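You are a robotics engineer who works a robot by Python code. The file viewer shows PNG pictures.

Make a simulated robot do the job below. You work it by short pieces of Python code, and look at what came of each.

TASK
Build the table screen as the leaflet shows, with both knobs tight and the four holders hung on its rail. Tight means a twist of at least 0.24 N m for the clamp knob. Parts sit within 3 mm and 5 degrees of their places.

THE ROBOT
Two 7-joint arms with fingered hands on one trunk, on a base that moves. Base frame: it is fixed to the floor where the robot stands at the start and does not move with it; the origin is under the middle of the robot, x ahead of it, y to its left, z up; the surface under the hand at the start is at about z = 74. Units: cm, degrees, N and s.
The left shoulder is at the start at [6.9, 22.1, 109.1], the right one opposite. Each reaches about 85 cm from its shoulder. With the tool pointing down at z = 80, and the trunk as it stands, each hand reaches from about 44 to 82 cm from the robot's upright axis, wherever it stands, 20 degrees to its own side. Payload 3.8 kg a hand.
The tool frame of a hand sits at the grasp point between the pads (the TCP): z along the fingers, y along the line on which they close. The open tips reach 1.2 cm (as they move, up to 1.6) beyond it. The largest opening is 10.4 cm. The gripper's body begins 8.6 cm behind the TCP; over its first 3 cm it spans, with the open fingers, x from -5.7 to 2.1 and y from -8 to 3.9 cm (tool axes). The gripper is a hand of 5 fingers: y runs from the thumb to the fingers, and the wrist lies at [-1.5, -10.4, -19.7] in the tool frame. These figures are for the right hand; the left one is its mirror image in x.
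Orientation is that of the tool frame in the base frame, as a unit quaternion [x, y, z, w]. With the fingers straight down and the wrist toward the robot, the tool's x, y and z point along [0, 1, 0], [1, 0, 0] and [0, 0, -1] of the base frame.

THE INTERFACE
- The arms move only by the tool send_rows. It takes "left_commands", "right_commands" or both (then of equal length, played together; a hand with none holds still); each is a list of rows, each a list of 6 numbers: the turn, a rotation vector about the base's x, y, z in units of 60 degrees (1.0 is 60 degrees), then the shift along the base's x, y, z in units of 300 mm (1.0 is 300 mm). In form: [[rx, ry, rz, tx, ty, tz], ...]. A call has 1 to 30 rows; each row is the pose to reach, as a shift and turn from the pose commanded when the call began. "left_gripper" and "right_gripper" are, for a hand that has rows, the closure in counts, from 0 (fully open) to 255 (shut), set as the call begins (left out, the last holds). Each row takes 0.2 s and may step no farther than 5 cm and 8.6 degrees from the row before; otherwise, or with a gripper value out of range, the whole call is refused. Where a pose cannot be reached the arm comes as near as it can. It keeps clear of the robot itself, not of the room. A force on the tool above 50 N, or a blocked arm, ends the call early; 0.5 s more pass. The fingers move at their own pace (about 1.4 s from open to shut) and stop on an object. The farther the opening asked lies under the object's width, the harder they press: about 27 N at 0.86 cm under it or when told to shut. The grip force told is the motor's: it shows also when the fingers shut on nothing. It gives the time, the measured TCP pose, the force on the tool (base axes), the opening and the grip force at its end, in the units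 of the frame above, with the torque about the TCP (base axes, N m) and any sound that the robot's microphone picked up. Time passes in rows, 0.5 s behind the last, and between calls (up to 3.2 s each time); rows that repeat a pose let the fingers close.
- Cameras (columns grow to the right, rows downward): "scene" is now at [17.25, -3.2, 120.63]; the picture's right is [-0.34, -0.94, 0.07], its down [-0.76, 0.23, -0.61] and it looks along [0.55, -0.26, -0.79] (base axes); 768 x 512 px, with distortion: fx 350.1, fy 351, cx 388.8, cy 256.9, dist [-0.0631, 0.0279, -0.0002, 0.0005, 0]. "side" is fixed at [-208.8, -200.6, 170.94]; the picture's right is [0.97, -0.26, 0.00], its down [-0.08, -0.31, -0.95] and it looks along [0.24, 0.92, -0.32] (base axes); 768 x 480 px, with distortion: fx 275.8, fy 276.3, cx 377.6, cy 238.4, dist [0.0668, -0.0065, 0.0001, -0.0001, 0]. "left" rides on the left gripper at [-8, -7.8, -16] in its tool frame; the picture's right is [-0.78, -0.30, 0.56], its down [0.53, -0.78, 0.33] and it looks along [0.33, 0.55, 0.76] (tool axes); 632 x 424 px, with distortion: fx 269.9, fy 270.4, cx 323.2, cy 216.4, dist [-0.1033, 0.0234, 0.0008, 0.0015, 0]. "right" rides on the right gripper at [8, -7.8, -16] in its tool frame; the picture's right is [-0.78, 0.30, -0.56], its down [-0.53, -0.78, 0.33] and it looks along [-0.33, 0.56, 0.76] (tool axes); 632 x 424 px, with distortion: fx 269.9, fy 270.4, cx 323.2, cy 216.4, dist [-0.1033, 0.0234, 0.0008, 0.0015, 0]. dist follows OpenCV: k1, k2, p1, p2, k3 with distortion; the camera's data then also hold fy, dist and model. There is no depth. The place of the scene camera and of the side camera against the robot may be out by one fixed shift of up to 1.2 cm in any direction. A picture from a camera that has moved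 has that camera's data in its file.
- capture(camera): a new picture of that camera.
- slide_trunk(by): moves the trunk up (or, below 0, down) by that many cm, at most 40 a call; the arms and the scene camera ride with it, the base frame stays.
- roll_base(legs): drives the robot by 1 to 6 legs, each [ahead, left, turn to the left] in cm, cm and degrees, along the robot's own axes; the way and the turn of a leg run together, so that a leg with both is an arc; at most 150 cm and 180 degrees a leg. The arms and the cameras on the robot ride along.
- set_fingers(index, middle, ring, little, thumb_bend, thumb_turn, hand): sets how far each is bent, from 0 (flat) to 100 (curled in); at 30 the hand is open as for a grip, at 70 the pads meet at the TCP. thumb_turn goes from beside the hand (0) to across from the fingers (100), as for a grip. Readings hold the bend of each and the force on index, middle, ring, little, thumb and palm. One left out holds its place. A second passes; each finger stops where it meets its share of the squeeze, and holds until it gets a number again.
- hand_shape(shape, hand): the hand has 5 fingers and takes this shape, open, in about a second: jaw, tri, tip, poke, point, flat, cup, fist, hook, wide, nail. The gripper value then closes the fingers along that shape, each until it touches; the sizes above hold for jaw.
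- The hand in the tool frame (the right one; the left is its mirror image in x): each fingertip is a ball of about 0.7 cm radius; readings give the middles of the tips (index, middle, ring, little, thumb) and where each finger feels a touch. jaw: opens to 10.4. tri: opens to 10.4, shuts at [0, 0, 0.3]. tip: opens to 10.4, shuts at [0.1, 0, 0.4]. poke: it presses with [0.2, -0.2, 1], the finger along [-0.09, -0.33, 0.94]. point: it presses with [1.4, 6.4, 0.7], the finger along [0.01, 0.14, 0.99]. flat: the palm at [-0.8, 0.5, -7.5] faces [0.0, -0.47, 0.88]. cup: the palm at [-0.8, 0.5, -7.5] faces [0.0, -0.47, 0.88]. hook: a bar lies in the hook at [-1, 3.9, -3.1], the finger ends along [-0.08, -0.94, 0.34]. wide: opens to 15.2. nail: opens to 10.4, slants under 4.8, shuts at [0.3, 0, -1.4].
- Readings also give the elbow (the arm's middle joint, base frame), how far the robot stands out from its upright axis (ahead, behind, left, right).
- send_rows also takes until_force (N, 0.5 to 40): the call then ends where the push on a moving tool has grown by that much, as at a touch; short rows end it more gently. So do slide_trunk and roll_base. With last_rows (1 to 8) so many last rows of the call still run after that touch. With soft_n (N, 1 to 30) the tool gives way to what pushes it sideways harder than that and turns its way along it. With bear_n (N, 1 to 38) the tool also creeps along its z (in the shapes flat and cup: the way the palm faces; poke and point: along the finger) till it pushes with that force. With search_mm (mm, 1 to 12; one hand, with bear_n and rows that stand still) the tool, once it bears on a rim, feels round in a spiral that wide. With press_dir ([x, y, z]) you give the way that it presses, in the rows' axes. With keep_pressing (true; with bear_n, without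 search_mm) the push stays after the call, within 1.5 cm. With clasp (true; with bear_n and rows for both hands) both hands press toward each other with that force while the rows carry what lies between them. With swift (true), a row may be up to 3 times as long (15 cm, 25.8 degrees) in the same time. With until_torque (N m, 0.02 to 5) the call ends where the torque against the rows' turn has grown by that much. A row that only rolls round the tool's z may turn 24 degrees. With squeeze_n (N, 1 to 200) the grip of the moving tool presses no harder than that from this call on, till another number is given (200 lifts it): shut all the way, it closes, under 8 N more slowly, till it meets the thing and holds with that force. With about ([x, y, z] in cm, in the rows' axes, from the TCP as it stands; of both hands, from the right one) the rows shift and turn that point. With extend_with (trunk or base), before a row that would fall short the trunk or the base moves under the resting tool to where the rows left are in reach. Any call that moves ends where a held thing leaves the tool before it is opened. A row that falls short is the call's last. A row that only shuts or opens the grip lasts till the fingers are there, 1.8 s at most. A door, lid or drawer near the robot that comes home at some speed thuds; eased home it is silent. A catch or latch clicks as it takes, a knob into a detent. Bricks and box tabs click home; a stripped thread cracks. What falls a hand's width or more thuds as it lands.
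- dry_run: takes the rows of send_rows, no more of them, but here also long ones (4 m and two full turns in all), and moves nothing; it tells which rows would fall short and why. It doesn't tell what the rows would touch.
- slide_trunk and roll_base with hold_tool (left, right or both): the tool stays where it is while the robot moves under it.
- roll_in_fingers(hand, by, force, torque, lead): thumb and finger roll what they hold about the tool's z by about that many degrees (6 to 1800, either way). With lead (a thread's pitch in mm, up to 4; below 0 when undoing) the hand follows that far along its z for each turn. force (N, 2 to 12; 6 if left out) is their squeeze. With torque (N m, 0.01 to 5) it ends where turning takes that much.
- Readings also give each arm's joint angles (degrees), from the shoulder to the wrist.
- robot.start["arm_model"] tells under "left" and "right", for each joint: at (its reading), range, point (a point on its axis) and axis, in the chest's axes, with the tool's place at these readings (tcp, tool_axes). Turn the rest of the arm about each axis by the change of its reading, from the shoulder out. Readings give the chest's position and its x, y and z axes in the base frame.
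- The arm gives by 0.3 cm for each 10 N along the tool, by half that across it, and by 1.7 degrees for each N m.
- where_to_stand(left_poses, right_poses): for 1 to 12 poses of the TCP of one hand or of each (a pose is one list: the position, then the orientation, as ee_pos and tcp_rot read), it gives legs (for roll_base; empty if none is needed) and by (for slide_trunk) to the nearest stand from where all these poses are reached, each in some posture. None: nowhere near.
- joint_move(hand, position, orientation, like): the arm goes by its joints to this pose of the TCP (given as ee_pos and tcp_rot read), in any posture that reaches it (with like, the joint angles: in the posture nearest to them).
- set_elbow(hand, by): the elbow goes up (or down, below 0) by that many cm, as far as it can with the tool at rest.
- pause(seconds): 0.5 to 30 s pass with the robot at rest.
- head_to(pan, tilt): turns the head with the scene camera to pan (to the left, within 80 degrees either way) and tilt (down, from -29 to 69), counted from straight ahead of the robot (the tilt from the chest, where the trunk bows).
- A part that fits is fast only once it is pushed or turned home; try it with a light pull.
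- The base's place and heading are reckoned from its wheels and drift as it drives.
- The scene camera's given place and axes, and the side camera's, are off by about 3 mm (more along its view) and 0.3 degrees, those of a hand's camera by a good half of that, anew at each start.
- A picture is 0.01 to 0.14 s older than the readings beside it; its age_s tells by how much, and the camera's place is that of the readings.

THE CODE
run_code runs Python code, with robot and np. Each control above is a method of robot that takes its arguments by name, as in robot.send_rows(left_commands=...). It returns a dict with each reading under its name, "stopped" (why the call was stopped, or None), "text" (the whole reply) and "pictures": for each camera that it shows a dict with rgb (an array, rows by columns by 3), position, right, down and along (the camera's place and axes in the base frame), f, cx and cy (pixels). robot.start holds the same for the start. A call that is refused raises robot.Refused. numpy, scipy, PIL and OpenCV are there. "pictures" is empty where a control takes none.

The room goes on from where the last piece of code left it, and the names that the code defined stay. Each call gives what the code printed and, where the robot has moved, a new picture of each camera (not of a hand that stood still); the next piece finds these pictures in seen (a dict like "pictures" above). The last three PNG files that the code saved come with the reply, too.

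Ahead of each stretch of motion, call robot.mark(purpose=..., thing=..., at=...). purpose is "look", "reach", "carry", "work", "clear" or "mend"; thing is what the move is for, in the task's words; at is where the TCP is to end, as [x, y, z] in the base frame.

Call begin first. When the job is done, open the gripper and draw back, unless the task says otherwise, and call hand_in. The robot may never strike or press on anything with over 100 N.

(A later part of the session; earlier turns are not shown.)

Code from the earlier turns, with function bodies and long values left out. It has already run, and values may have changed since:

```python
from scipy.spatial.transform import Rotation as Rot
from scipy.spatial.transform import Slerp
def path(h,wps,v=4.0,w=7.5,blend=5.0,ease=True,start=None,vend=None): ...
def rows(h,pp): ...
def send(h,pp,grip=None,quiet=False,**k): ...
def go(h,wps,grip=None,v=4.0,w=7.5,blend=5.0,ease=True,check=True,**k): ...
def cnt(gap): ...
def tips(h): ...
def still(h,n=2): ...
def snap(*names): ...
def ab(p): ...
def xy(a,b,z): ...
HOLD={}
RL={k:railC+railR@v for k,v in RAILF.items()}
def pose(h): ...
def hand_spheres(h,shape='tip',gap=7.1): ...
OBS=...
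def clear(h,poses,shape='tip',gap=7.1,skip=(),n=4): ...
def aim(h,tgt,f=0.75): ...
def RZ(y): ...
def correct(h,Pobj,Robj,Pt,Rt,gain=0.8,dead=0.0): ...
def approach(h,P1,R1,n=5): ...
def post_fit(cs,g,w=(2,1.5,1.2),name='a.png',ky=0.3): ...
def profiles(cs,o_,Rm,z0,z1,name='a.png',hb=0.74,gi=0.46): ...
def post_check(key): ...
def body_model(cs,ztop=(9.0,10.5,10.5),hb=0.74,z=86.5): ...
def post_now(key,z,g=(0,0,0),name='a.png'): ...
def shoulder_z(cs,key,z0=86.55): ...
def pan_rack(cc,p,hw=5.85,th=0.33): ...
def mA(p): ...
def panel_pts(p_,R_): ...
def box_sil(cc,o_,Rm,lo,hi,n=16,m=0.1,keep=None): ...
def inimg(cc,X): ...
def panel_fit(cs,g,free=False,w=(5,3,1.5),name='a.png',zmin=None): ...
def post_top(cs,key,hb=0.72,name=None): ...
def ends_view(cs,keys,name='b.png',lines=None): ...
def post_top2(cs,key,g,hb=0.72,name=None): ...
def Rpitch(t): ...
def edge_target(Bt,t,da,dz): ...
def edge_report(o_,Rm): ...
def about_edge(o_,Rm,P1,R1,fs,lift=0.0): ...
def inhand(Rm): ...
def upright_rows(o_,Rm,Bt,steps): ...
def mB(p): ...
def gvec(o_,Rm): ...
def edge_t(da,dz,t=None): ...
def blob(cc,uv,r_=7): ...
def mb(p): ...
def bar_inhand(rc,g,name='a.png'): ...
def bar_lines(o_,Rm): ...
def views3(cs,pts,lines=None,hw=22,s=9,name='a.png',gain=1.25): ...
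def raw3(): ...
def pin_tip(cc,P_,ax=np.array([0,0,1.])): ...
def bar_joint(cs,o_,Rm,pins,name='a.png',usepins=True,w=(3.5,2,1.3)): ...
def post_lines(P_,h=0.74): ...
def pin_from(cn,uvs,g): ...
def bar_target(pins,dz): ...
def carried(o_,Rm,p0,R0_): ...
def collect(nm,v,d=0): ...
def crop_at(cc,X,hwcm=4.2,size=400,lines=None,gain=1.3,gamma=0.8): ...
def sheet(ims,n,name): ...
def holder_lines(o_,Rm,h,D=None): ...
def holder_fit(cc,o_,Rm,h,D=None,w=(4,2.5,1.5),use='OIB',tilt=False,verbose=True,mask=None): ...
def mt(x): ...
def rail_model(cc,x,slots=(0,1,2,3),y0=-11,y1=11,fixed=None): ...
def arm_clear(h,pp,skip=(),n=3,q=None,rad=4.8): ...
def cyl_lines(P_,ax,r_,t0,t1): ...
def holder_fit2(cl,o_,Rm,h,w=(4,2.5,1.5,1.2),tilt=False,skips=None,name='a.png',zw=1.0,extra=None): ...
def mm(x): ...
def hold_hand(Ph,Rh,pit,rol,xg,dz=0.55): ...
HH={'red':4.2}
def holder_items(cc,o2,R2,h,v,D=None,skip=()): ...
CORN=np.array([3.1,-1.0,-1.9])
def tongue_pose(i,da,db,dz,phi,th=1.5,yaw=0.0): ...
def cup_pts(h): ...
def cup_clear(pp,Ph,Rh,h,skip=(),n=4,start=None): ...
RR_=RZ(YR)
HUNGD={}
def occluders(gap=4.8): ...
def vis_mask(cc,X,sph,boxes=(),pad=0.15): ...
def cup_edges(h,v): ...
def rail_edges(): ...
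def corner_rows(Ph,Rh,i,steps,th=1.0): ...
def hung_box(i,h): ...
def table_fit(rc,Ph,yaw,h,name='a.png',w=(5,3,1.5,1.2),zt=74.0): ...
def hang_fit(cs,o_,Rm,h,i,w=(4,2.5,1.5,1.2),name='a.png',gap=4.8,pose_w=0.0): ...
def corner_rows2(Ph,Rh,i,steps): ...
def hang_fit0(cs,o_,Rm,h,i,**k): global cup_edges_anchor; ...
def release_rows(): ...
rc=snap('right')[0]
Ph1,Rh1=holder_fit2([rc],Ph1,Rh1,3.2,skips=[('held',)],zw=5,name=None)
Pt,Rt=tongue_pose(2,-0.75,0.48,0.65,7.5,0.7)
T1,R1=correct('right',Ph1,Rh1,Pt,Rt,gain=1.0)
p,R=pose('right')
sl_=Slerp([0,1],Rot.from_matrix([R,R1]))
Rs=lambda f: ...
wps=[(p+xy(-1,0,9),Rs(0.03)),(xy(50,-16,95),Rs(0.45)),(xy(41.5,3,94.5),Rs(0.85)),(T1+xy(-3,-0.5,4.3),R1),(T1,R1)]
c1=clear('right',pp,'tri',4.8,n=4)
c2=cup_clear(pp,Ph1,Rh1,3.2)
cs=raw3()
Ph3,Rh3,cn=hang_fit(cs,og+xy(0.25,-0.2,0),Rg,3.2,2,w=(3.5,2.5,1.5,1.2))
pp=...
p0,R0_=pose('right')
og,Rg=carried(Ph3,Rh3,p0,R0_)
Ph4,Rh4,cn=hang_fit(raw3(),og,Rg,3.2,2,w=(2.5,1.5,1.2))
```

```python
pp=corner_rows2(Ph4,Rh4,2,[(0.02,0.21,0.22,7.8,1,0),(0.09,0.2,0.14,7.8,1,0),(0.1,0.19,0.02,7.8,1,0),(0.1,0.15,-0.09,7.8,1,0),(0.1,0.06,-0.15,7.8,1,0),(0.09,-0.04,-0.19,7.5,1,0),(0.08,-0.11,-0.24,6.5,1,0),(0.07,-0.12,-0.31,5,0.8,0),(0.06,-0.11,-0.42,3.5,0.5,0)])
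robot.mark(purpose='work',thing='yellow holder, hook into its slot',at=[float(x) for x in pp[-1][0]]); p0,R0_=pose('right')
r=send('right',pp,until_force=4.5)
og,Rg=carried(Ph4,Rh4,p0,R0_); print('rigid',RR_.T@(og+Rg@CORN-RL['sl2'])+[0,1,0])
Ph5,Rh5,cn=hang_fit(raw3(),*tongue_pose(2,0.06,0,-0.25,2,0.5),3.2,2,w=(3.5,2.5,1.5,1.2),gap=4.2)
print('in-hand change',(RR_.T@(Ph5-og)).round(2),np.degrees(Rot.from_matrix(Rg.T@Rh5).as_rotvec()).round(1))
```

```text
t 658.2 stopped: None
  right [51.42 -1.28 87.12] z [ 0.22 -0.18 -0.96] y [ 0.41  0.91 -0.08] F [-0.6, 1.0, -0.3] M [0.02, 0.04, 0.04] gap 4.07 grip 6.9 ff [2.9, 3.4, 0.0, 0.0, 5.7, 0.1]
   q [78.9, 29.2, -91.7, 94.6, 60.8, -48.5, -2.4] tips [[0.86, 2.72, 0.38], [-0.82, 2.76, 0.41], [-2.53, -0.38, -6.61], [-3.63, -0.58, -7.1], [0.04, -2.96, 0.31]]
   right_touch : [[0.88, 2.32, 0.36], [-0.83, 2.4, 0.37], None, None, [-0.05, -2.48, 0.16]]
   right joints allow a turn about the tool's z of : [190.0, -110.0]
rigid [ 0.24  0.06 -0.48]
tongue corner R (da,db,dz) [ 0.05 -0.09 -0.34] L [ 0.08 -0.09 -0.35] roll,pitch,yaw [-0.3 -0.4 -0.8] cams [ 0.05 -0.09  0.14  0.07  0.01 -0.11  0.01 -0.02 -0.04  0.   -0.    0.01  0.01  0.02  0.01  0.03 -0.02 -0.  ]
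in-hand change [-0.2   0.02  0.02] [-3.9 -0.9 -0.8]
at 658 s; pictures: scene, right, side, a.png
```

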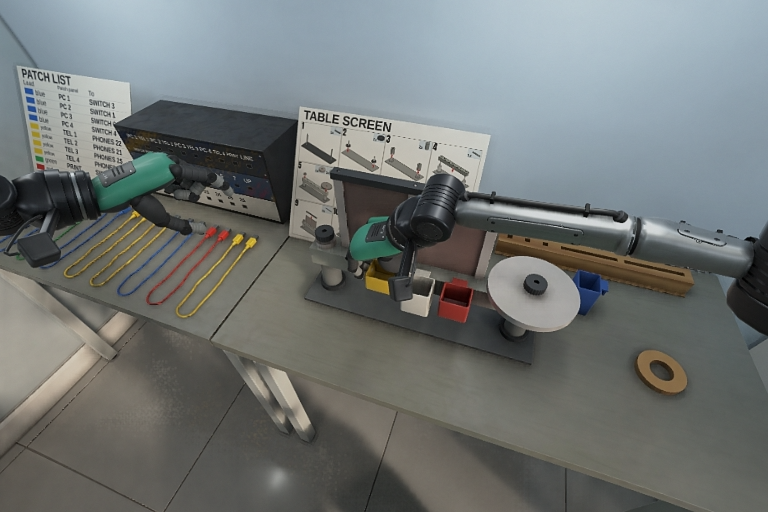

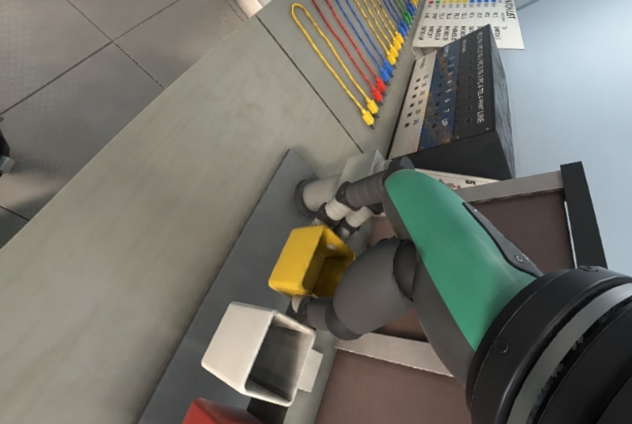

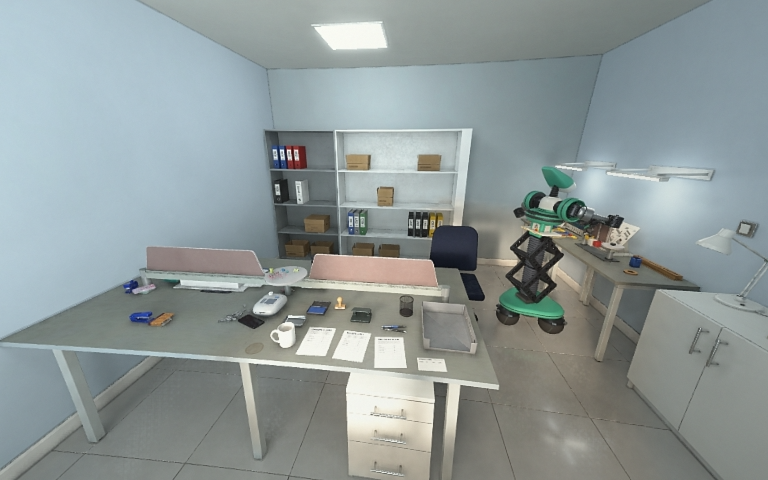

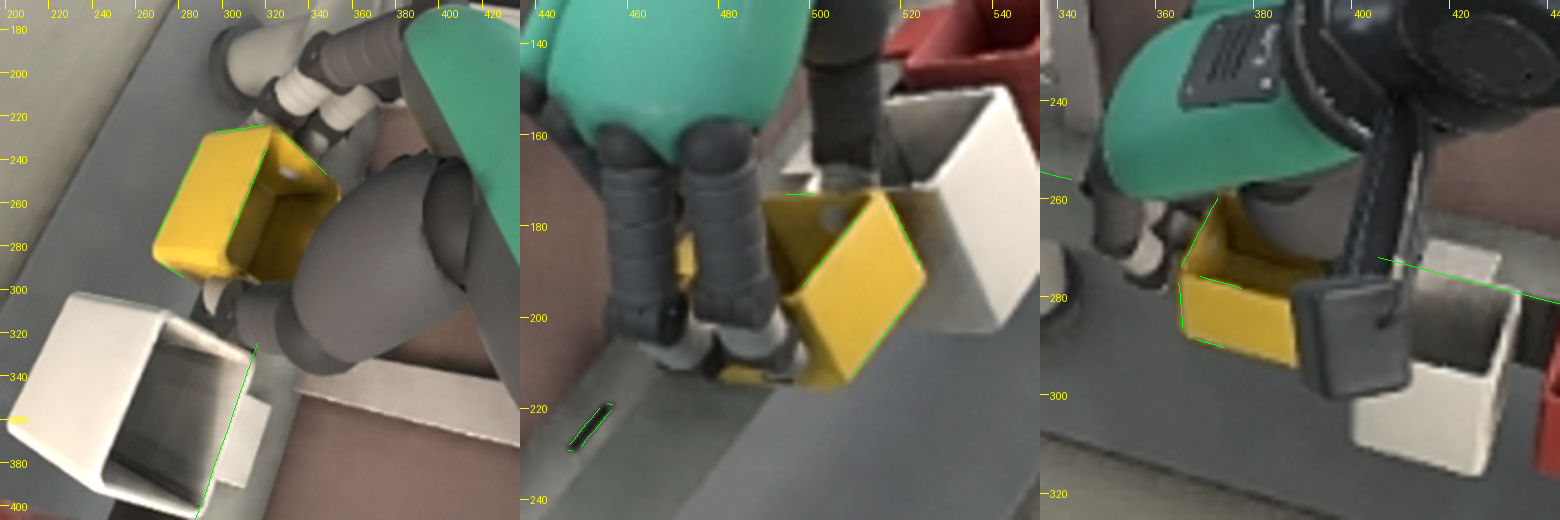

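```python
p0,R0_=pose('right'); d=xy(-0.06,0.04,0)
robot.mark(purpose='work',thing='yellow holder, hook into its slot',at=[float(x) for x in p0+d+[0,0,-1.27]])
r=send('right',[(p0+d*min(1,z/0.3)+[0,0,-z],R0_) for z in(0.15,0.38,0.62,0.86,1.05,1.2,1.32,1.42)],until_force=4)
og,Rg=carried(Ph5,Rh5,p0,R0_); print('rigid',RR_.T@(og+Rg@CORN-RL['sl2'])+[0,1,0])
Ph7,Rh7,cn=hang_fit(raw3(),*tongue_pose(2,0.05,-0.06,-1.55,0,-0.5),3.2,2,w=(2.5,1.5,1.2),gap=4.2)
```

```text
t 660.0 stopped: None
  right [51.41 -1.16 85.98] z [ 0.22 -0.18 -0.96] y [ 0.41  0.91 -0.08] F [-0.7, -0.7, 1.8] M [0.04, -0.04, 0.0] gap 4.06 grip 7.3 ff [2.6, 3.0, 0.0, 0.1, 6.6, 0.0]
   q [77.7, 28.4, -92.1, 93.4, 59.5, -47.5, -2.2] tips [[0.86, 2.72, 0.38], [-0.75, 2.65, 0.4], [-2.53, -0.38, -6.61], [-3.63, -0.58, -7.1], [0.04, -2.96, 0.31]]
   right_touch : [[0.89, 2.46, 0.44], [-0.81, 2.4, 0.34], None, None, [-0.01, -2.61, 0.2]]
   right joints allow a turn about the tool's z of : [130.0, -100.0]
rigid [-0.    0.01 -1.48]
tongue corner R (da,db,dz) [ 0.01 -0.03 -1.49] L [ 0.05 -0.03 -1.53] roll,pitch,yaw [-0.9 -1.4 -1.3] cams [ 0.03  0.03 -0.01 -0.04  0.03  0.12  0.01 -0.04 -0.04 -0.    0.    0.01  0.    0.02  0.02  0.02 -0.01  0.01]
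at 660 s; pictures: scene, right, side, a.png
```

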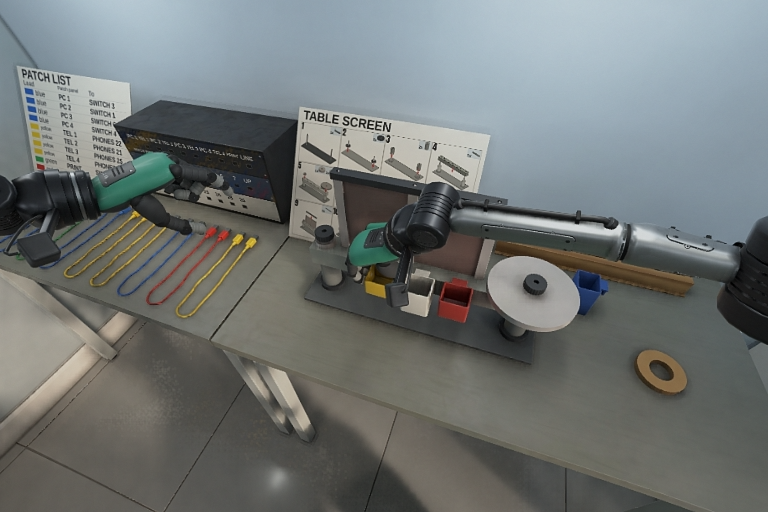

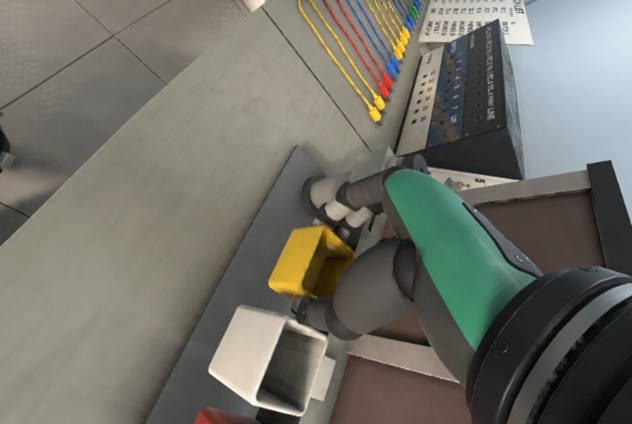

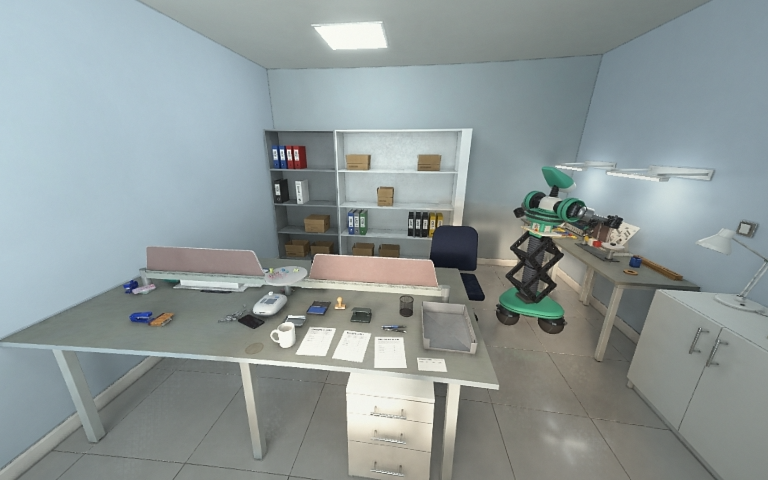

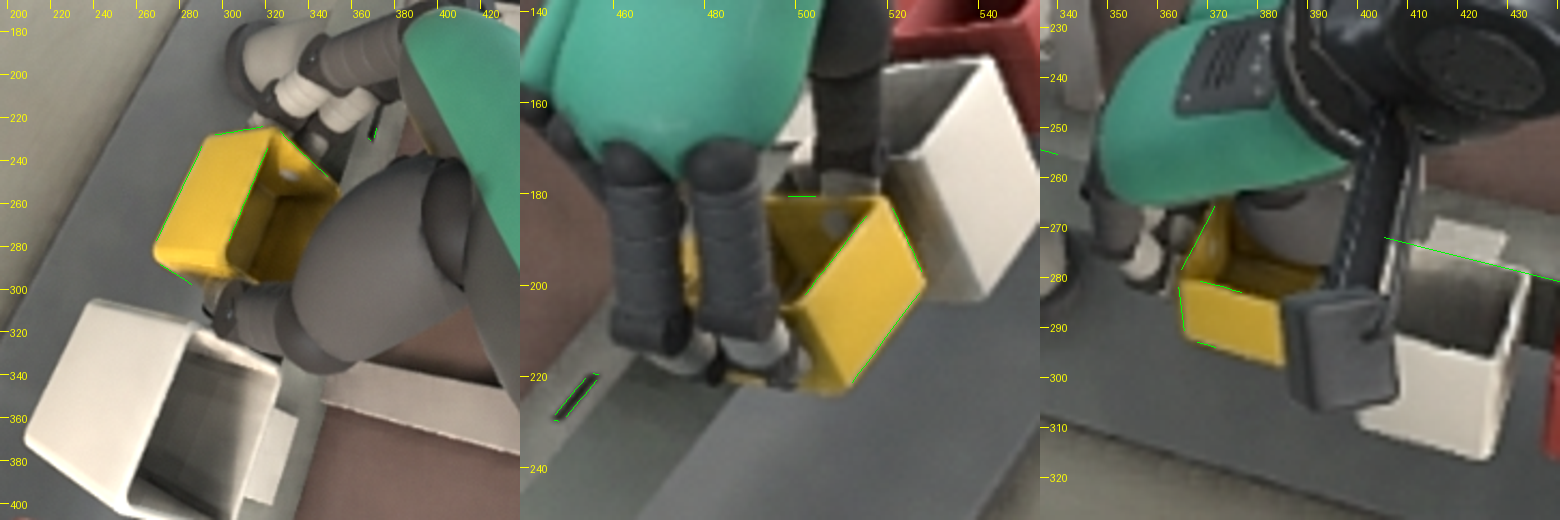

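```python
Ph,Rh=HOLD['blue']['c']+[-0.3,-0.1,-0.1],RZ(HOLD['blue']['yaw'])
Pt,Rt=tongue_pose(1,0.06,0,-1.6,0,0)
for pit,rol,xg in((-8,-15,-0.55),(-6,-17,-0.55),(-5,-18,-0.6)):
    print(pit,rol,'place',clear('right',[hold_hand(Pt,Rt,pit,rol,xg,0.65)],'tri',5.4,skip=('rail',),n=3),'pick',clear('right',[hold_hand(Ph,Rh,pit,rol,xg,0.65)],'tri',6.2,skip=('blue',),n=3))
print(OBS['ringL'])
G,RG=hold_hand(Ph,Rh,-6,-17,-0.55,0.68); H0=G+[0,0,4.3]
pp=release_rows(); p1,R=pp[-1]
sl_=Slerp([0,1],Rot.from_matrix([R,RG])); Rs=lambda f:sl_(f).as_matrix()
HUNGD[2]=hung_box(2,3.2); OBS['h2']=HUNGD[2]
wps=[(p1+xy(-1.2,-1.5,5.5),Rs(0.03)),(xy(44,-9,95),Rs(0.4)),(xy(60,-20,94),Rs(0.9)),(H0+[0,0,3],RG),(H0,RG)]
pp2=path('right',wps,v=4.3,w=8,blend=5,start=pp[-1])
c1=clear('right',pp2[1:],'tri',6.2,n=5); print(len(pp2),c1); arm_clear('right',pp2+[(G,RG)],rad=4.2)
print(robot.dry_run(right_commands=rows('right',pp[-1:]+pp2+[(G,RG)]))['text'].split('\n')[0])
robot.mark(purpose='clear',thing='yellow holder',at=[float(x) for x in p1])
r=send('right',pp,grip=cnt(5.4))
```

```text
-8 -15 place [('P1', (1.2, 33)), ('ringL', (1.4, 23)), ('panA', (1.9, 35))] pick [('blue_hook', (2.0, 19)), ('tray', (3.3, 48)), ('kR', (4.5, 70))]
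-6 -17 place [('P1', (1.4, 33)), ('ringL', (1.8, 23)), ('panA', (2.1, 35))] pick [('blue_hook', (2.1, 19)), ('tray', (2.9, 48)), ('kR', (3.8, 70))]
-5 -18 place [('P1', (1.5, 33)), ('ringL', (2.0, 23)), ('panA', (2.2, 35))] pick [('blue_hook', (2.1, 19)), ('tray', (2.7, 48)), ('P3', (3.4, 70))]
('cyl', array([61.15,  8.52]), 2.2, 86.5, 89.5)
18 [('blue', (2.0, 9)), ('blue_hook', (3.4, 19)), ('topbar', (3.5, 70)), ('P3', (3.8, 70)), ('kR', (3.9, 9))]
q [ 73.  55. -91.  84.  41. -66.  61.] elbow [ 18. -45. 113.] ikerr 0.02 forearm [('kR', 8.5), ('tray', 9.1), ('studR', 9.6)]
every row is in reach
t 661.9 stopped: None
  right [48.47  0.13 87.22] z [ 0.22 -0.18 -0.96] y [ 0.41  0.91 -0.08] F [0.2, 1.1, -1.3] M [-0.02, -0.02, 0.0] gap 5.5 grip 0.0 ff [0.0, 0.1, 0.0, 0.0, 0.0, 0.0]
   q [77.8, 29.6, -91.6, 100.5, 55.6, -51.2, 4.1] tips [[0.87, 3.44, 0.42], [-0.74, 3.39, 0.48], [-2.47, -0.74, -5.66], [-3.62, -0.9, -6.21], [0.03, -3.6, 0.33]]
   right joints allow a turn about the tool's z of : [110.0, -160.0]
at 662 s; pictures: scene, right, side
```

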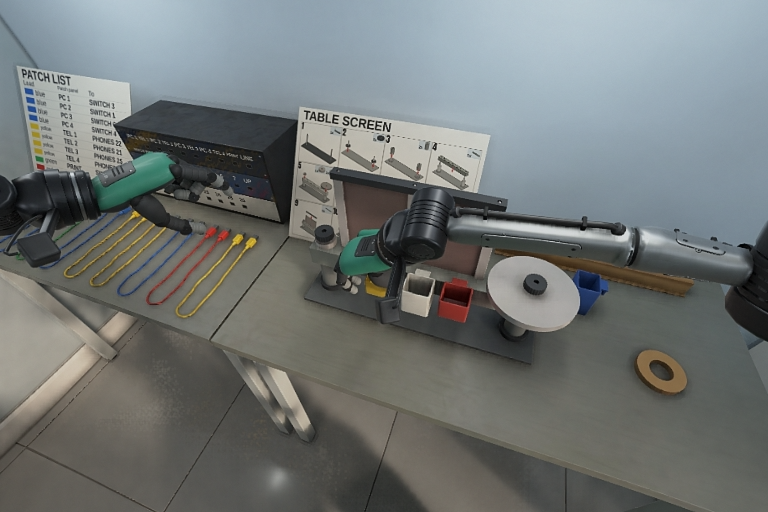

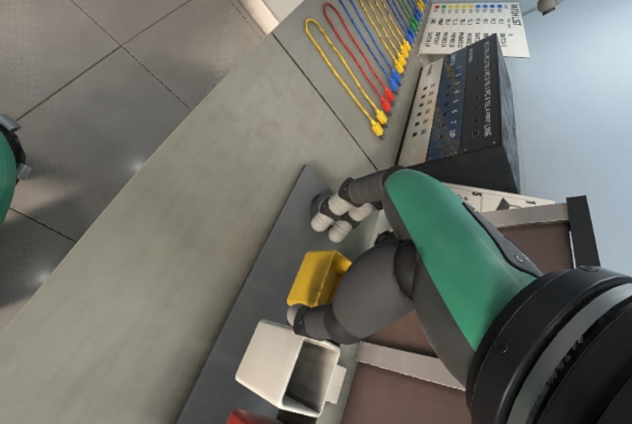

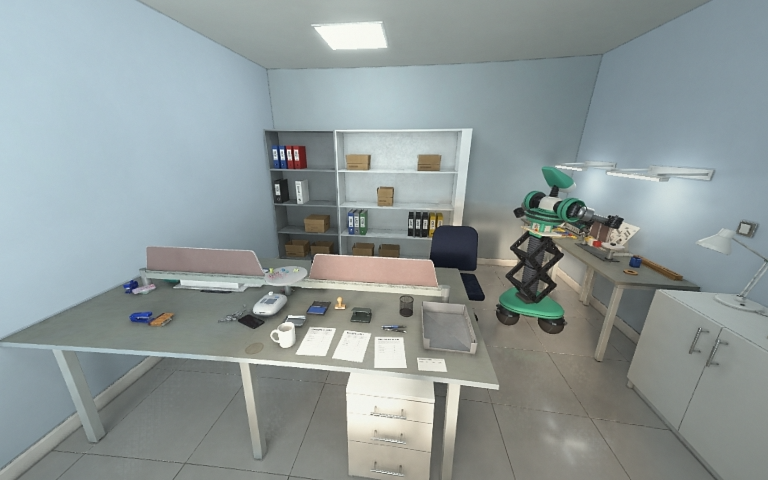

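```python
robot.mark(purpose='reach',thing='blue holder',at=[float(x) for x in H0])
r=go('right',wps,v=4.3,w=8,blend=5,grip=cnt(6.2))
rc=snap('right')[0]; Ph,Rh,h_=table_fit(rc,Ph,HOLD['blue']['yaw'],7.3); print(Ph,h_)
```

```text
t 666.0 stopped: None
  right [ 52.68 -41.38  84.99] z [-0.21 -0.22 -0.95] y [ 0.9  -0.43 -0.1 ] F [-0.6, -0.1, 0.3] M [-0.01, -0.03, 0.0] gap 6.18 grip 0.1 ff [0.0, 0.1, 0.0, 0.0, 0.1, 0.0]
   q [75.9, 57.2, -89.1, 87.8, 44.2, -70.3, 58.2] tips [[0.88, 3.82, 0.36], [-0.84, 3.81, 0.39], [-2.52, -0.63, -5.48], [-3.62, -0.9, -6.21], [0.03, -3.89, 0.3]]
   right joints allow a turn about the tool's z of : [90.0, -100.0]
fit [  52.44  -41.88 -114.37    7.3    73.88] n 93 med 0.21
[ 52.44 -41.88  81.18] 7.2978792319406525
at 666 s; pictures: scene, right, side, a.png
```

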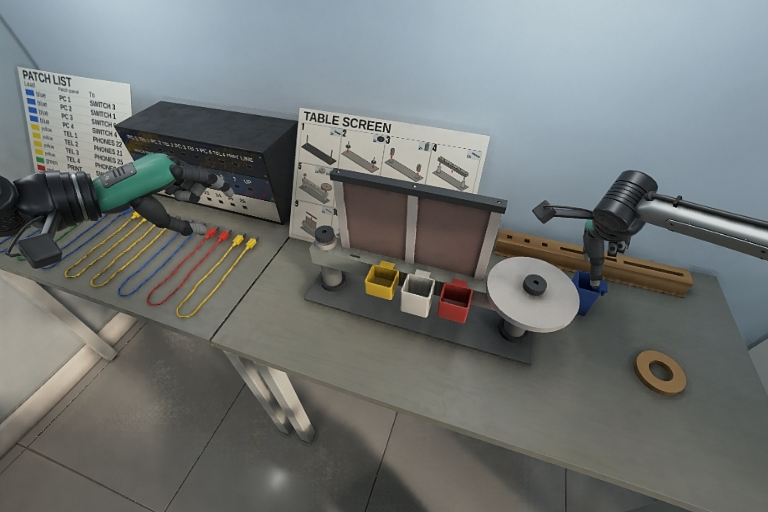

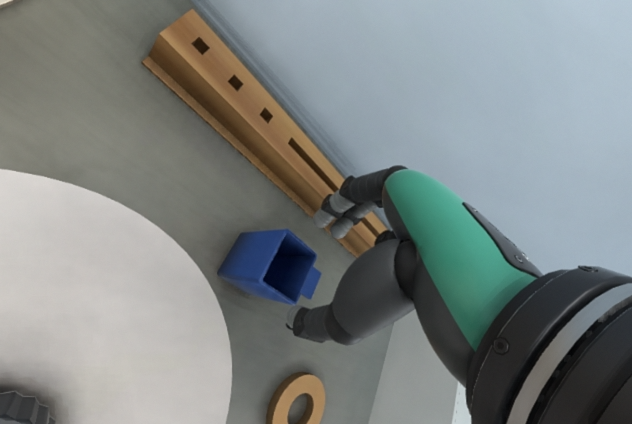

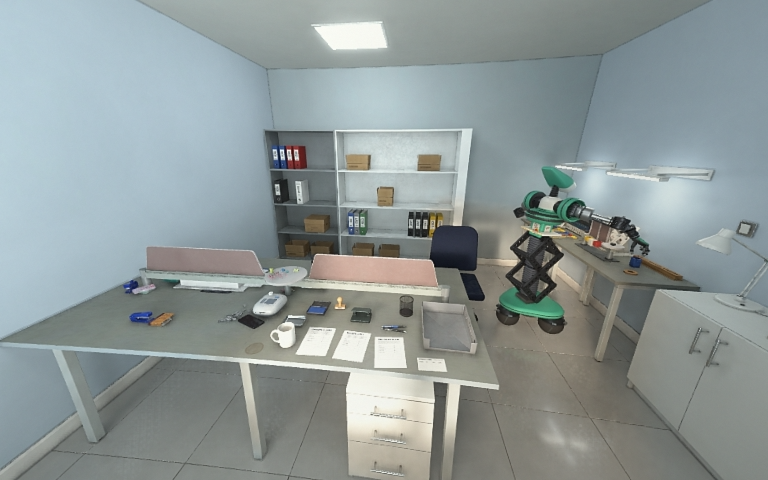

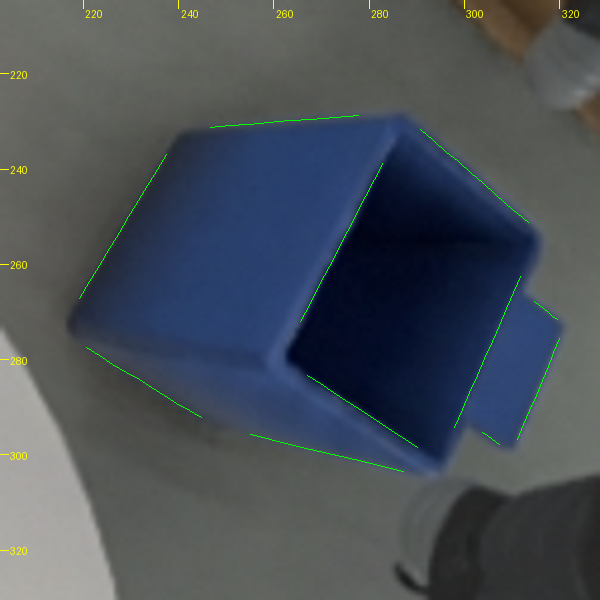

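```python
HH['blue']=7.3; v=rc['position']-Ph; Ph=Ph+v*(0.1/v[2]); Rh=RZ(-114.9)
G,RG=hold_hand(Ph,Rh,-6,-17,-0.55,0.72)
robot.mark(purpose='reach',thing='blue holder',at=[float(x) for x in G])
r=send('right',approach('right',np.r_[aim('right',G,0.8),G[2]+0.05],RG,6),grip=cnt(5.9),until_force=3)
assert r['stopped'] is None
rc=snap('right')[0]; Ph1,Rh1=holder_fit2([rc],Ph,Rh,7.3,skips=[('held',)],zw=3)
print('off',(pose('right')[0]-G)@Rh,'tips in holder',(tips('right')-Ph1)@Rh1)
```

```text
t 668.3 stopped: None
  right [ 52.53 -41.09  80.54] z [-0.21 -0.23 -0.95] y [ 0.9  -0.42 -0.1 ] F [-0.4, 0.4, -0.7] M [-0.01, -0.02, -0.02] gap 6.01 grip 0.1 ff [0.0, 0.1, 0.0, 0.0, 0.0, 0.0]
   q [71.6, 54.4, -90.0, 83.7, 40.7, -66.1, 60.4] tips [[0.92, 3.69, 0.39], [-0.76, 3.71, 0.37], [-2.55, -0.73, -5.52], [-3.62, -0.9, -6.21], [-0.01, -3.81, 0.3]]
   right joints allow a turn about the tool's z of : [90.0, -100.0]
fit [-0.12 -0.12 -0.02 -0.01  0.    0.34] n 40 med 0.29
centre [ 52.32 -41.92  81.26] [ 64.46 -18.4   81.26] yaw -114.56 up (own x,y) [0.   0.01]
off [-0.05 -0.24  0.01] tips in holder [[-1.6   3.46 -1.74]
 [ 0.    3.53 -1.23]
 [-0.03 -0.27  5.35]
 [ 0.79 -0.34  6.33]
 [-0.75 -3.97 -0.62]]
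at 668 s; pictures: scene, right, side, a.png
```

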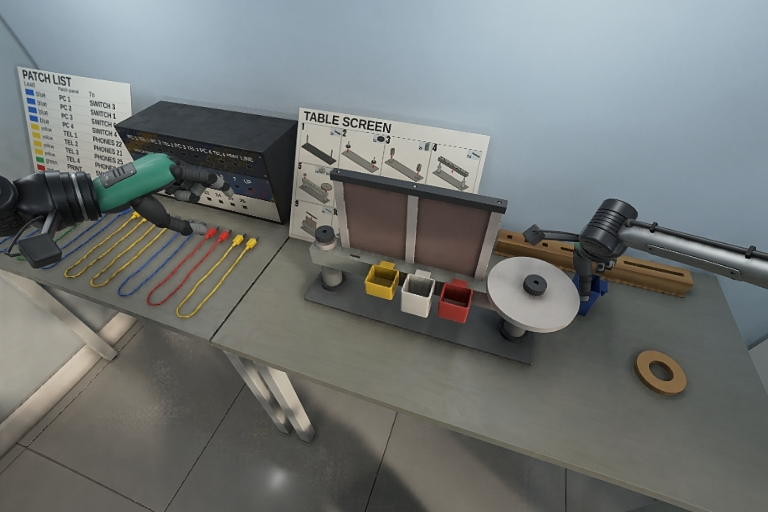

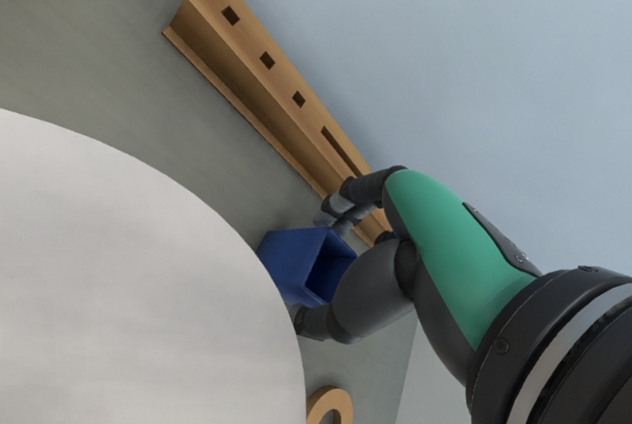

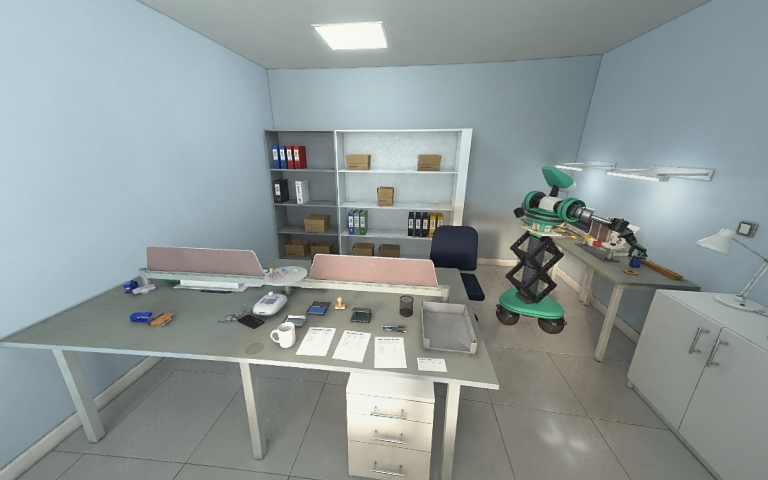

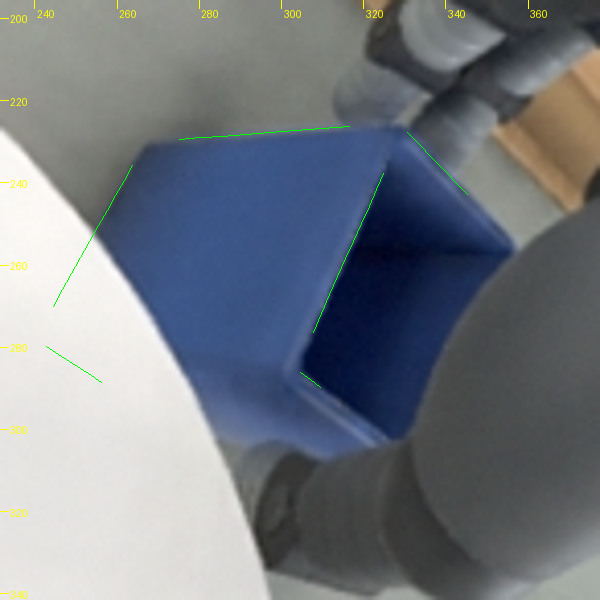

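```python
p,R=pose('right'); d=Rh1@[0.05,0.16,0]
r=send('right',[(p+d,R)]*4,grip=255,squeeze_n=7)
rc=snap('right')[0]; Ph1,Rh1=holder_fit2([rc],Ph1,Rh1,7.3,skips=[('held','bottom x','bottom y')],zw=8,name=None)
print('tips in holder',(tips('right')-Ph1)@Rh1)
OBS.pop('blue'); OBS.pop('blue_hook')
Pt,Rt=tongue_pose(1,-0.7,0.42,0.55,7.5,1.0,-0.7)
T1,R1=correct('right',Ph1,Rh1,Pt,Rt,gain=1.0); p,R=pose('right')
sl_=Slerp([0,1],Rot.from_matrix([R,R1])); Rs=lambda f:sl_(f).as_matrix()
wps=[(p+xy(0.5,-1.5,16),Rs(0.02)),(xy(47,-15,97.5),Rs(0.4)),(xy(39.5,3,96),Rs(0.8)),(T1+xy(-4.5,-0.3,4.5),R1),(T1,R1)]
pp=[(p+[0,0,0.15],R)]+path('right',wps,v=4.0,w=7.5,blend=6,start=(p+[0,0,0.15],R))
print(len(pp),robot.dry_run(right_commands=rows('right',pp))['text'].split('\n')[0])
c1=clear('right',pp,'tri',4.8,n=4); c2=cup_clear(pp,Ph1,Rh1,7.3,n=6); print(c1,c2); arm_clear('right',pp,rad=4.2)
sl=hand_spheres('left','tip',5.5); pl,Rl=pose('left'); XL=pl+sl[:,:3]@Rl.T; sr=hand_spheres('right','tri',5.4); XR=T1+sr[:,:3]@R1.T
print('hand to hand',(np.linalg.norm(XL[:,None]-XR[None],axis=2)-sl[:,3][:,None]-sr[:,3][None]).min())
```

```text
t 669.6 stopped: None
  right [ 52.5  -41.2   80.64] z [-0.21 -0.23 -0.95] y [ 0.9  -0.42 -0.1 ] F [0.3, 0.0, -0.6] M [0.02, 0.0, 0.0] gap 4.58 grip 7.2 ff [2.7, 3.2, 0.0, 0.0, 5.9, 0.0]
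   q [71.6, 54.4, -90.0, 83.6, 40.7, -66.0, 60.4] tips [[0.85, 3.06, 0.38], [-0.95, 2.96, 0.45], [-2.43, -0.73, -5.9], [-3.58, -0.84, -6.54], [0.04, -3.13, 0.29]]
   left_mean force : [0.28, -0.1, -0.1]
   right_mean force : [-0.26, 0.07, 0.35]
   right_touch : [[0.9, 2.53, 0.47], [-0.82, 2.45, 0.42], None, None, [0.0, -2.66, 0.31]]
   right joints allow a turn about the tool's z of : [80.0, -90.0]
fit [-0.03 -0.21 -0.1  -0.01 -0.01 -1.03] n 34 med 0.21
centre [ 52.29 -42.13  81.16] [ 64.52 -18.6   81.16] yaw -115.59 up (own x,y) [-0.01  0.02]
tips in holder [[-1.68  2.76 -1.44]
 [ 0.06  2.73 -0.97]
 [-0.34 -0.29  5.88]
 [ 0.57 -0.29  6.83]
 [-0.83 -3.36 -0.49]]
24 every row is in reach
[('h2', (0.9, 40)), ('P1', (2.2, 33)), ('panA', (2.7, 33)), ('rail', (2.8, 19))] [('rail', 0.5), ('h2', 0.9), ('P1', 1.7), ('panA', 2.1), ('slL', 2.2), ('tray', 2.2)]
q [ 78.  22. -90.  89.  59. -44.  -2.] elbow [ 28. -32. 112.] ikerr 1.0 forearm [('topbar', 7.0), ('P2', 7.7), ('panB', 8.1)]
hand to hand 12.40778576109361
at 670 s; pictures: scene, right, side
```

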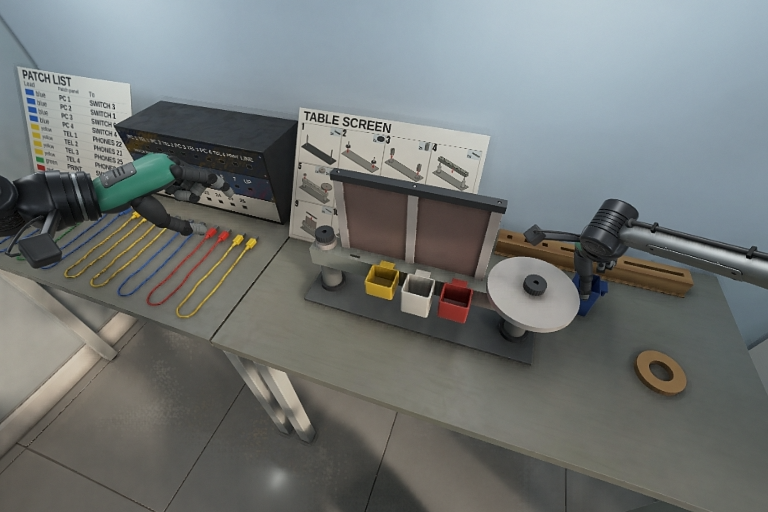

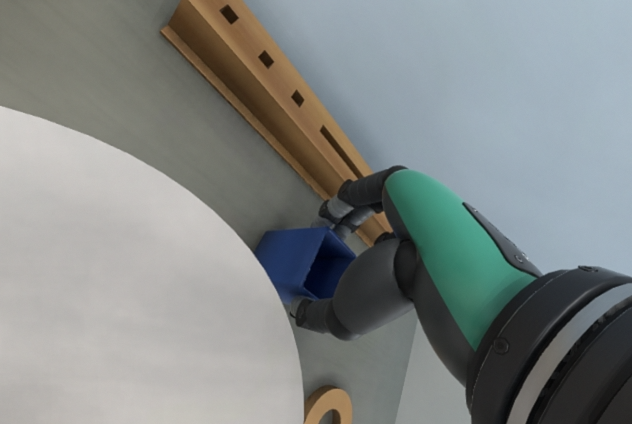

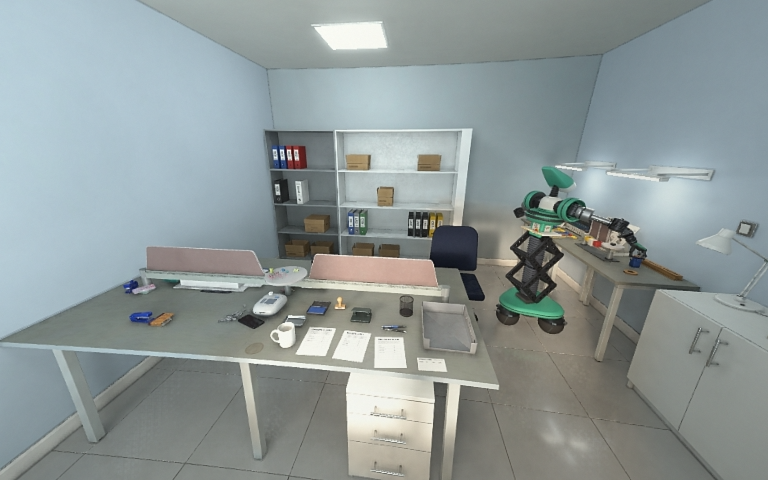

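```python
Pt,Rt=tongue_pose(1,-0.75,0.65,0.6,7.5,1.0,-0.7)
T1,R1=correct('right',Ph1,Rh1,Pt,Rt,gain=1.0)
wps=[(p+xy(0.5,-1.5,16),Rs(0.02)),(xy(47.5,-15,97.5),Rs(0.4)),(xy(40.5,5,96.5),Rs(0.8)),(T1+xy(-5,0.8,5.0),R1),(T1,R1)]
pp=[(p+[0,0,0.15],R)]+path('right',wps,v=4.0,w=7.5,blend=5,start=(p+[0,0,0.15],R))
d=robot.dry_run(right_commands=rows('right',pp))['text'].split('\n')[0]; print(len(pp),d)
c1=clear('right',pp,'tri',4.8,n=4); c2=cup_clear(pp,Ph1,Rh1,7.3,n=6); print(c1,c2)
assert 'every row' in d and c2[1][1]>1.4
robot.mark(purpose='carry',thing='blue holder',at=[float(x) for x in T1])
p0,R0_=p,R; r=send('right',pp); print('end error',ab(pose('right')[0]-T1))
og,Rg=carried(Ph1,Rh1,p0,R0_); cs=raw3()
Ph3,Rh3,cn=hang_fit(cs,og+xy(0.15,-0.35,0.1),Rg,7.3,1,w=(4,2.5,1.5,1.2))
_=hang_fit(cs,Ph3,Rh3,7.3,1,w=(2,1.5,1.2),anchors=(1,2),name='b.png')
```

```text
24 every row is in reach
[('h2', (1.1, 40)), ('P1', (2.2, 33)), ('rail', (2.8, 19)), ('panA', (2.8, 33))] [('rail', 0.6), ('P1', 1.8), ('h2', 2.0), ('slL', 2.1), ('panA', 2.1), ('ringL', 2.3)]
t 674.8 stopped: None
  right [53.19  4.95 88.58] z [ 0.27 -0.08 -0.96] y [0.38 0.93 0.02] F [0.4, 0.5, -0.7] M [-0.01, 0.01, 0.01] gap 4.44 grip 6.7 ff [3.4, 3.3, 0.0, 0.0, 6.7, 0.0]
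   q [79.6, 20.7, -91.6, 87.7, 60.4, -43.6, -1.3] tips [[0.94, 2.89, 0.46], [-0.79, 2.83, 0.41], [-2.51, -0.44, -6.48], [-3.67, -0.58, -7.07], [0.02, -3.15, 0.31]]
   right_touch : [[0.91, 2.42, 0.48], [-0.8, 2.42, 0.35], None, None, [0.03, -2.65, 0.33]]
   right joints allow a turn about the tool's z of : [140.0, -80.0]
end error [ 0.2  -0.07 -0.07]
tongue corner R (da,db,dz) [-0.66  0.19  0.62] L [-0.64  0.18  0.84] roll,pitch,yaw [6.3 3.8 0.1] cams [-0.18  0.02  0.17  0.21  0.03  0.02  0.04 -0.01 -0.04 -0.   -0.03  0.01  0.01 -0.    0.03  0.01 -0.01 -0.02]
tongue corner R (da,db,dz) [-0.59  0.16  0.65] L [-0.59  0.15  0.88] roll,pitch,yaw [6.6 3.8 0.2] cams [-0.06 -0.11  0.15  0.62  0.14 -0.06  0.12  0.04  0.04 -0.04  0.02 -0.06  0.2   0.01  0.02  0.06  0.08 -0.16]
at 675 s; pictures: scene, right, side, a.png, b.png
```

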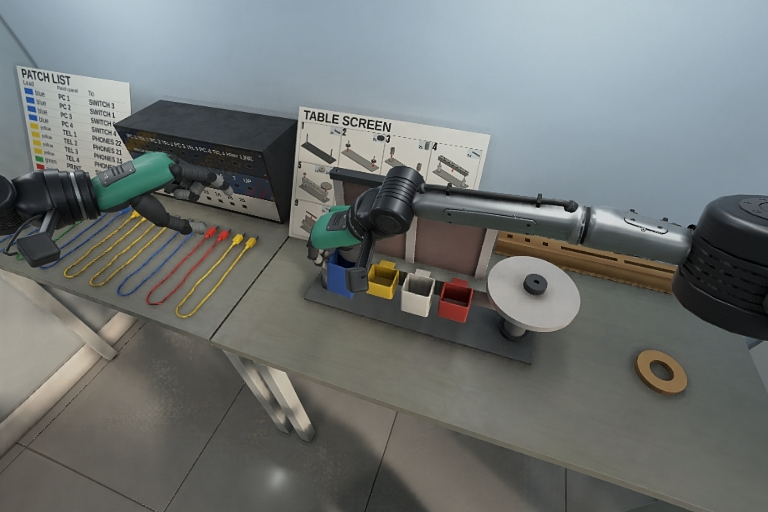

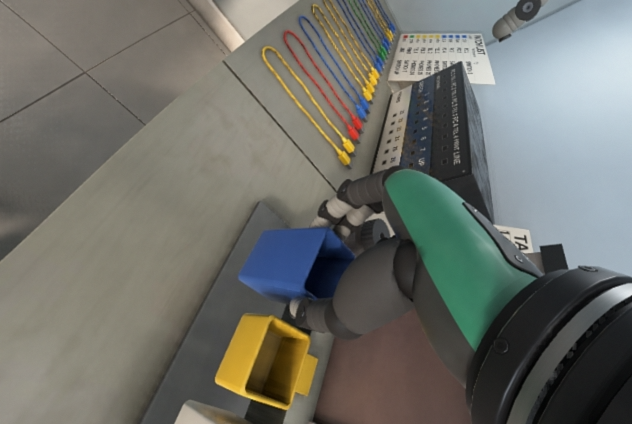

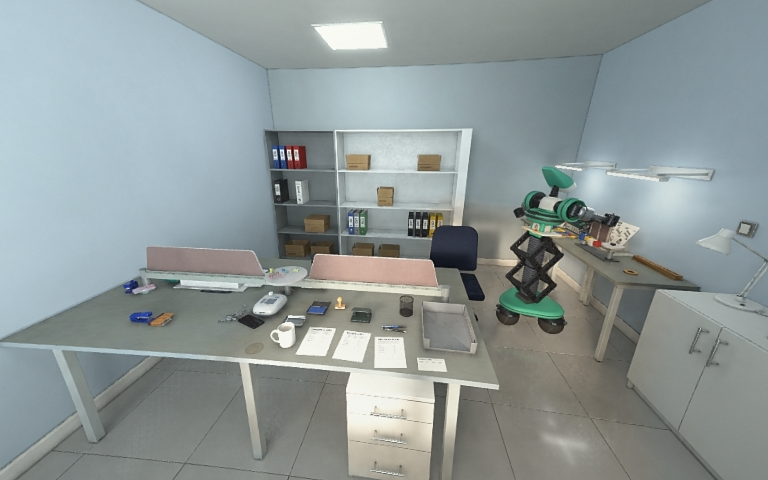

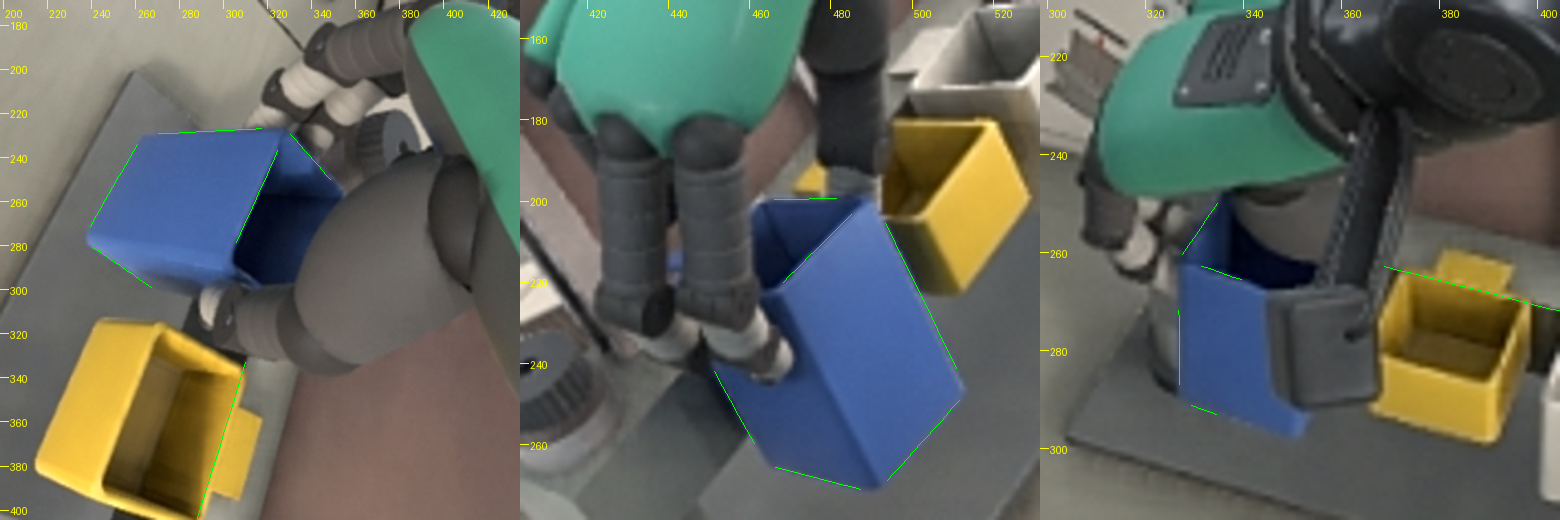

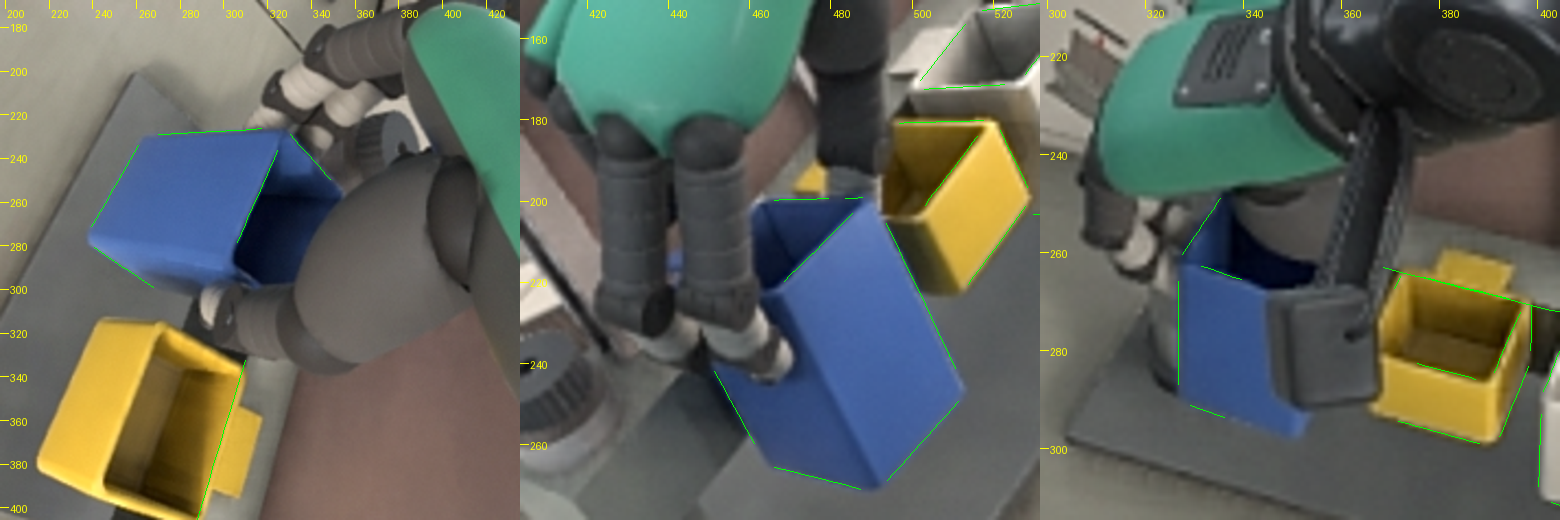

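```python
Ph3,Rh3=tongue_pose(1,-0.62,0.17,0.63,6.5,3.8,0.1)
pp=corner_rows2(Ph3,Rh3,1,[(-0.5,0.18,0.58,6.8,3.2,0.1),(-0.32,0.19,0.48,7.2,2.4,0),(-0.16,0.2,0.38,7.5,1.8,0),(-0.08,0.2,0.3,7.5,1.6,0)])
robot.mark(purpose='carry',thing='blue holder',at=[float(x) for x in pp[-1][0]]); p0,R0_=pose('right')
r=send('right',pp,until_force=3)
og,Rg=carried(Ph3,Rh3,p0,R0_); print('rigid',RR_.T@(og+Rg@CORN-RL['sl1'])+[0,1,0]); cs=raw3()
Ph4,Rh4,cn=hang_fit(cs,og,Rg,7.3,1,w=(2.5,1.5,1.2),name=None)
Ph4b,Rh4b,cn=hang_fit(cs,Ph4,Rh4,7.3,1,w=(2,1.5,1.2),anchors=(1,2))
```

```text
t 675.8 stopped: None
  right [53.64  4.87 88.15] z [ 0.3  -0.08 -0.95] y [0.38 0.93 0.04] F [-0.1, 0.0, -0.2] M [0.01, 0.0, 0.03] gap 4.44 grip 6.8 ff [3.4, 3.3, 0.0, 0.0, 6.8, 0.0]
   q [78.7, 21.4, -91.9, 88.2, 56.7, -41.9, 0.0] tips [[0.94, 2.89, 0.46], [-0.79, 2.83, 0.41], [-2.51, -0.44, -6.48], [-3.67, -0.58, -7.07], [0.02, -3.15, 0.31]]
   right_touch : [[0.94, 2.4, 0.38], [-0.75, 2.39, 0.4], None, None, [-0.05, -2.51, 0.36]]
   right joints allow a turn about the tool's z of : [140.0, -90.0]
rigid [-0.13  0.28  0.32]
tongue corner R (da,db,dz) [0.08 0.18 0.28] L [0.08 0.17 0.53] roll,pitch,yaw [7.3 1.9 0.2] cams [-0.08 -0.15  0.1   0.33  0.09 -0.07  0.02  0.02 -0.02 -0.   -0.03  0.02  0.01 -0.    0.03  0.02 -0.02 -0.03]
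tongue corner R (da,db,dz) [0.11 0.16 0.29] L [0.11 0.14 0.55] roll,pitch,yaw [7.5 2.  0.2] cams [-0.04 -0.24  0.12  0.59  0.18 -0.11  0.05  0.08  0.07 -0.02  0.01 -0.03  0.19  0.02  0.    0.07  0.06 -0.15]
at 676 s; pictures: scene, right, side, a.png
```

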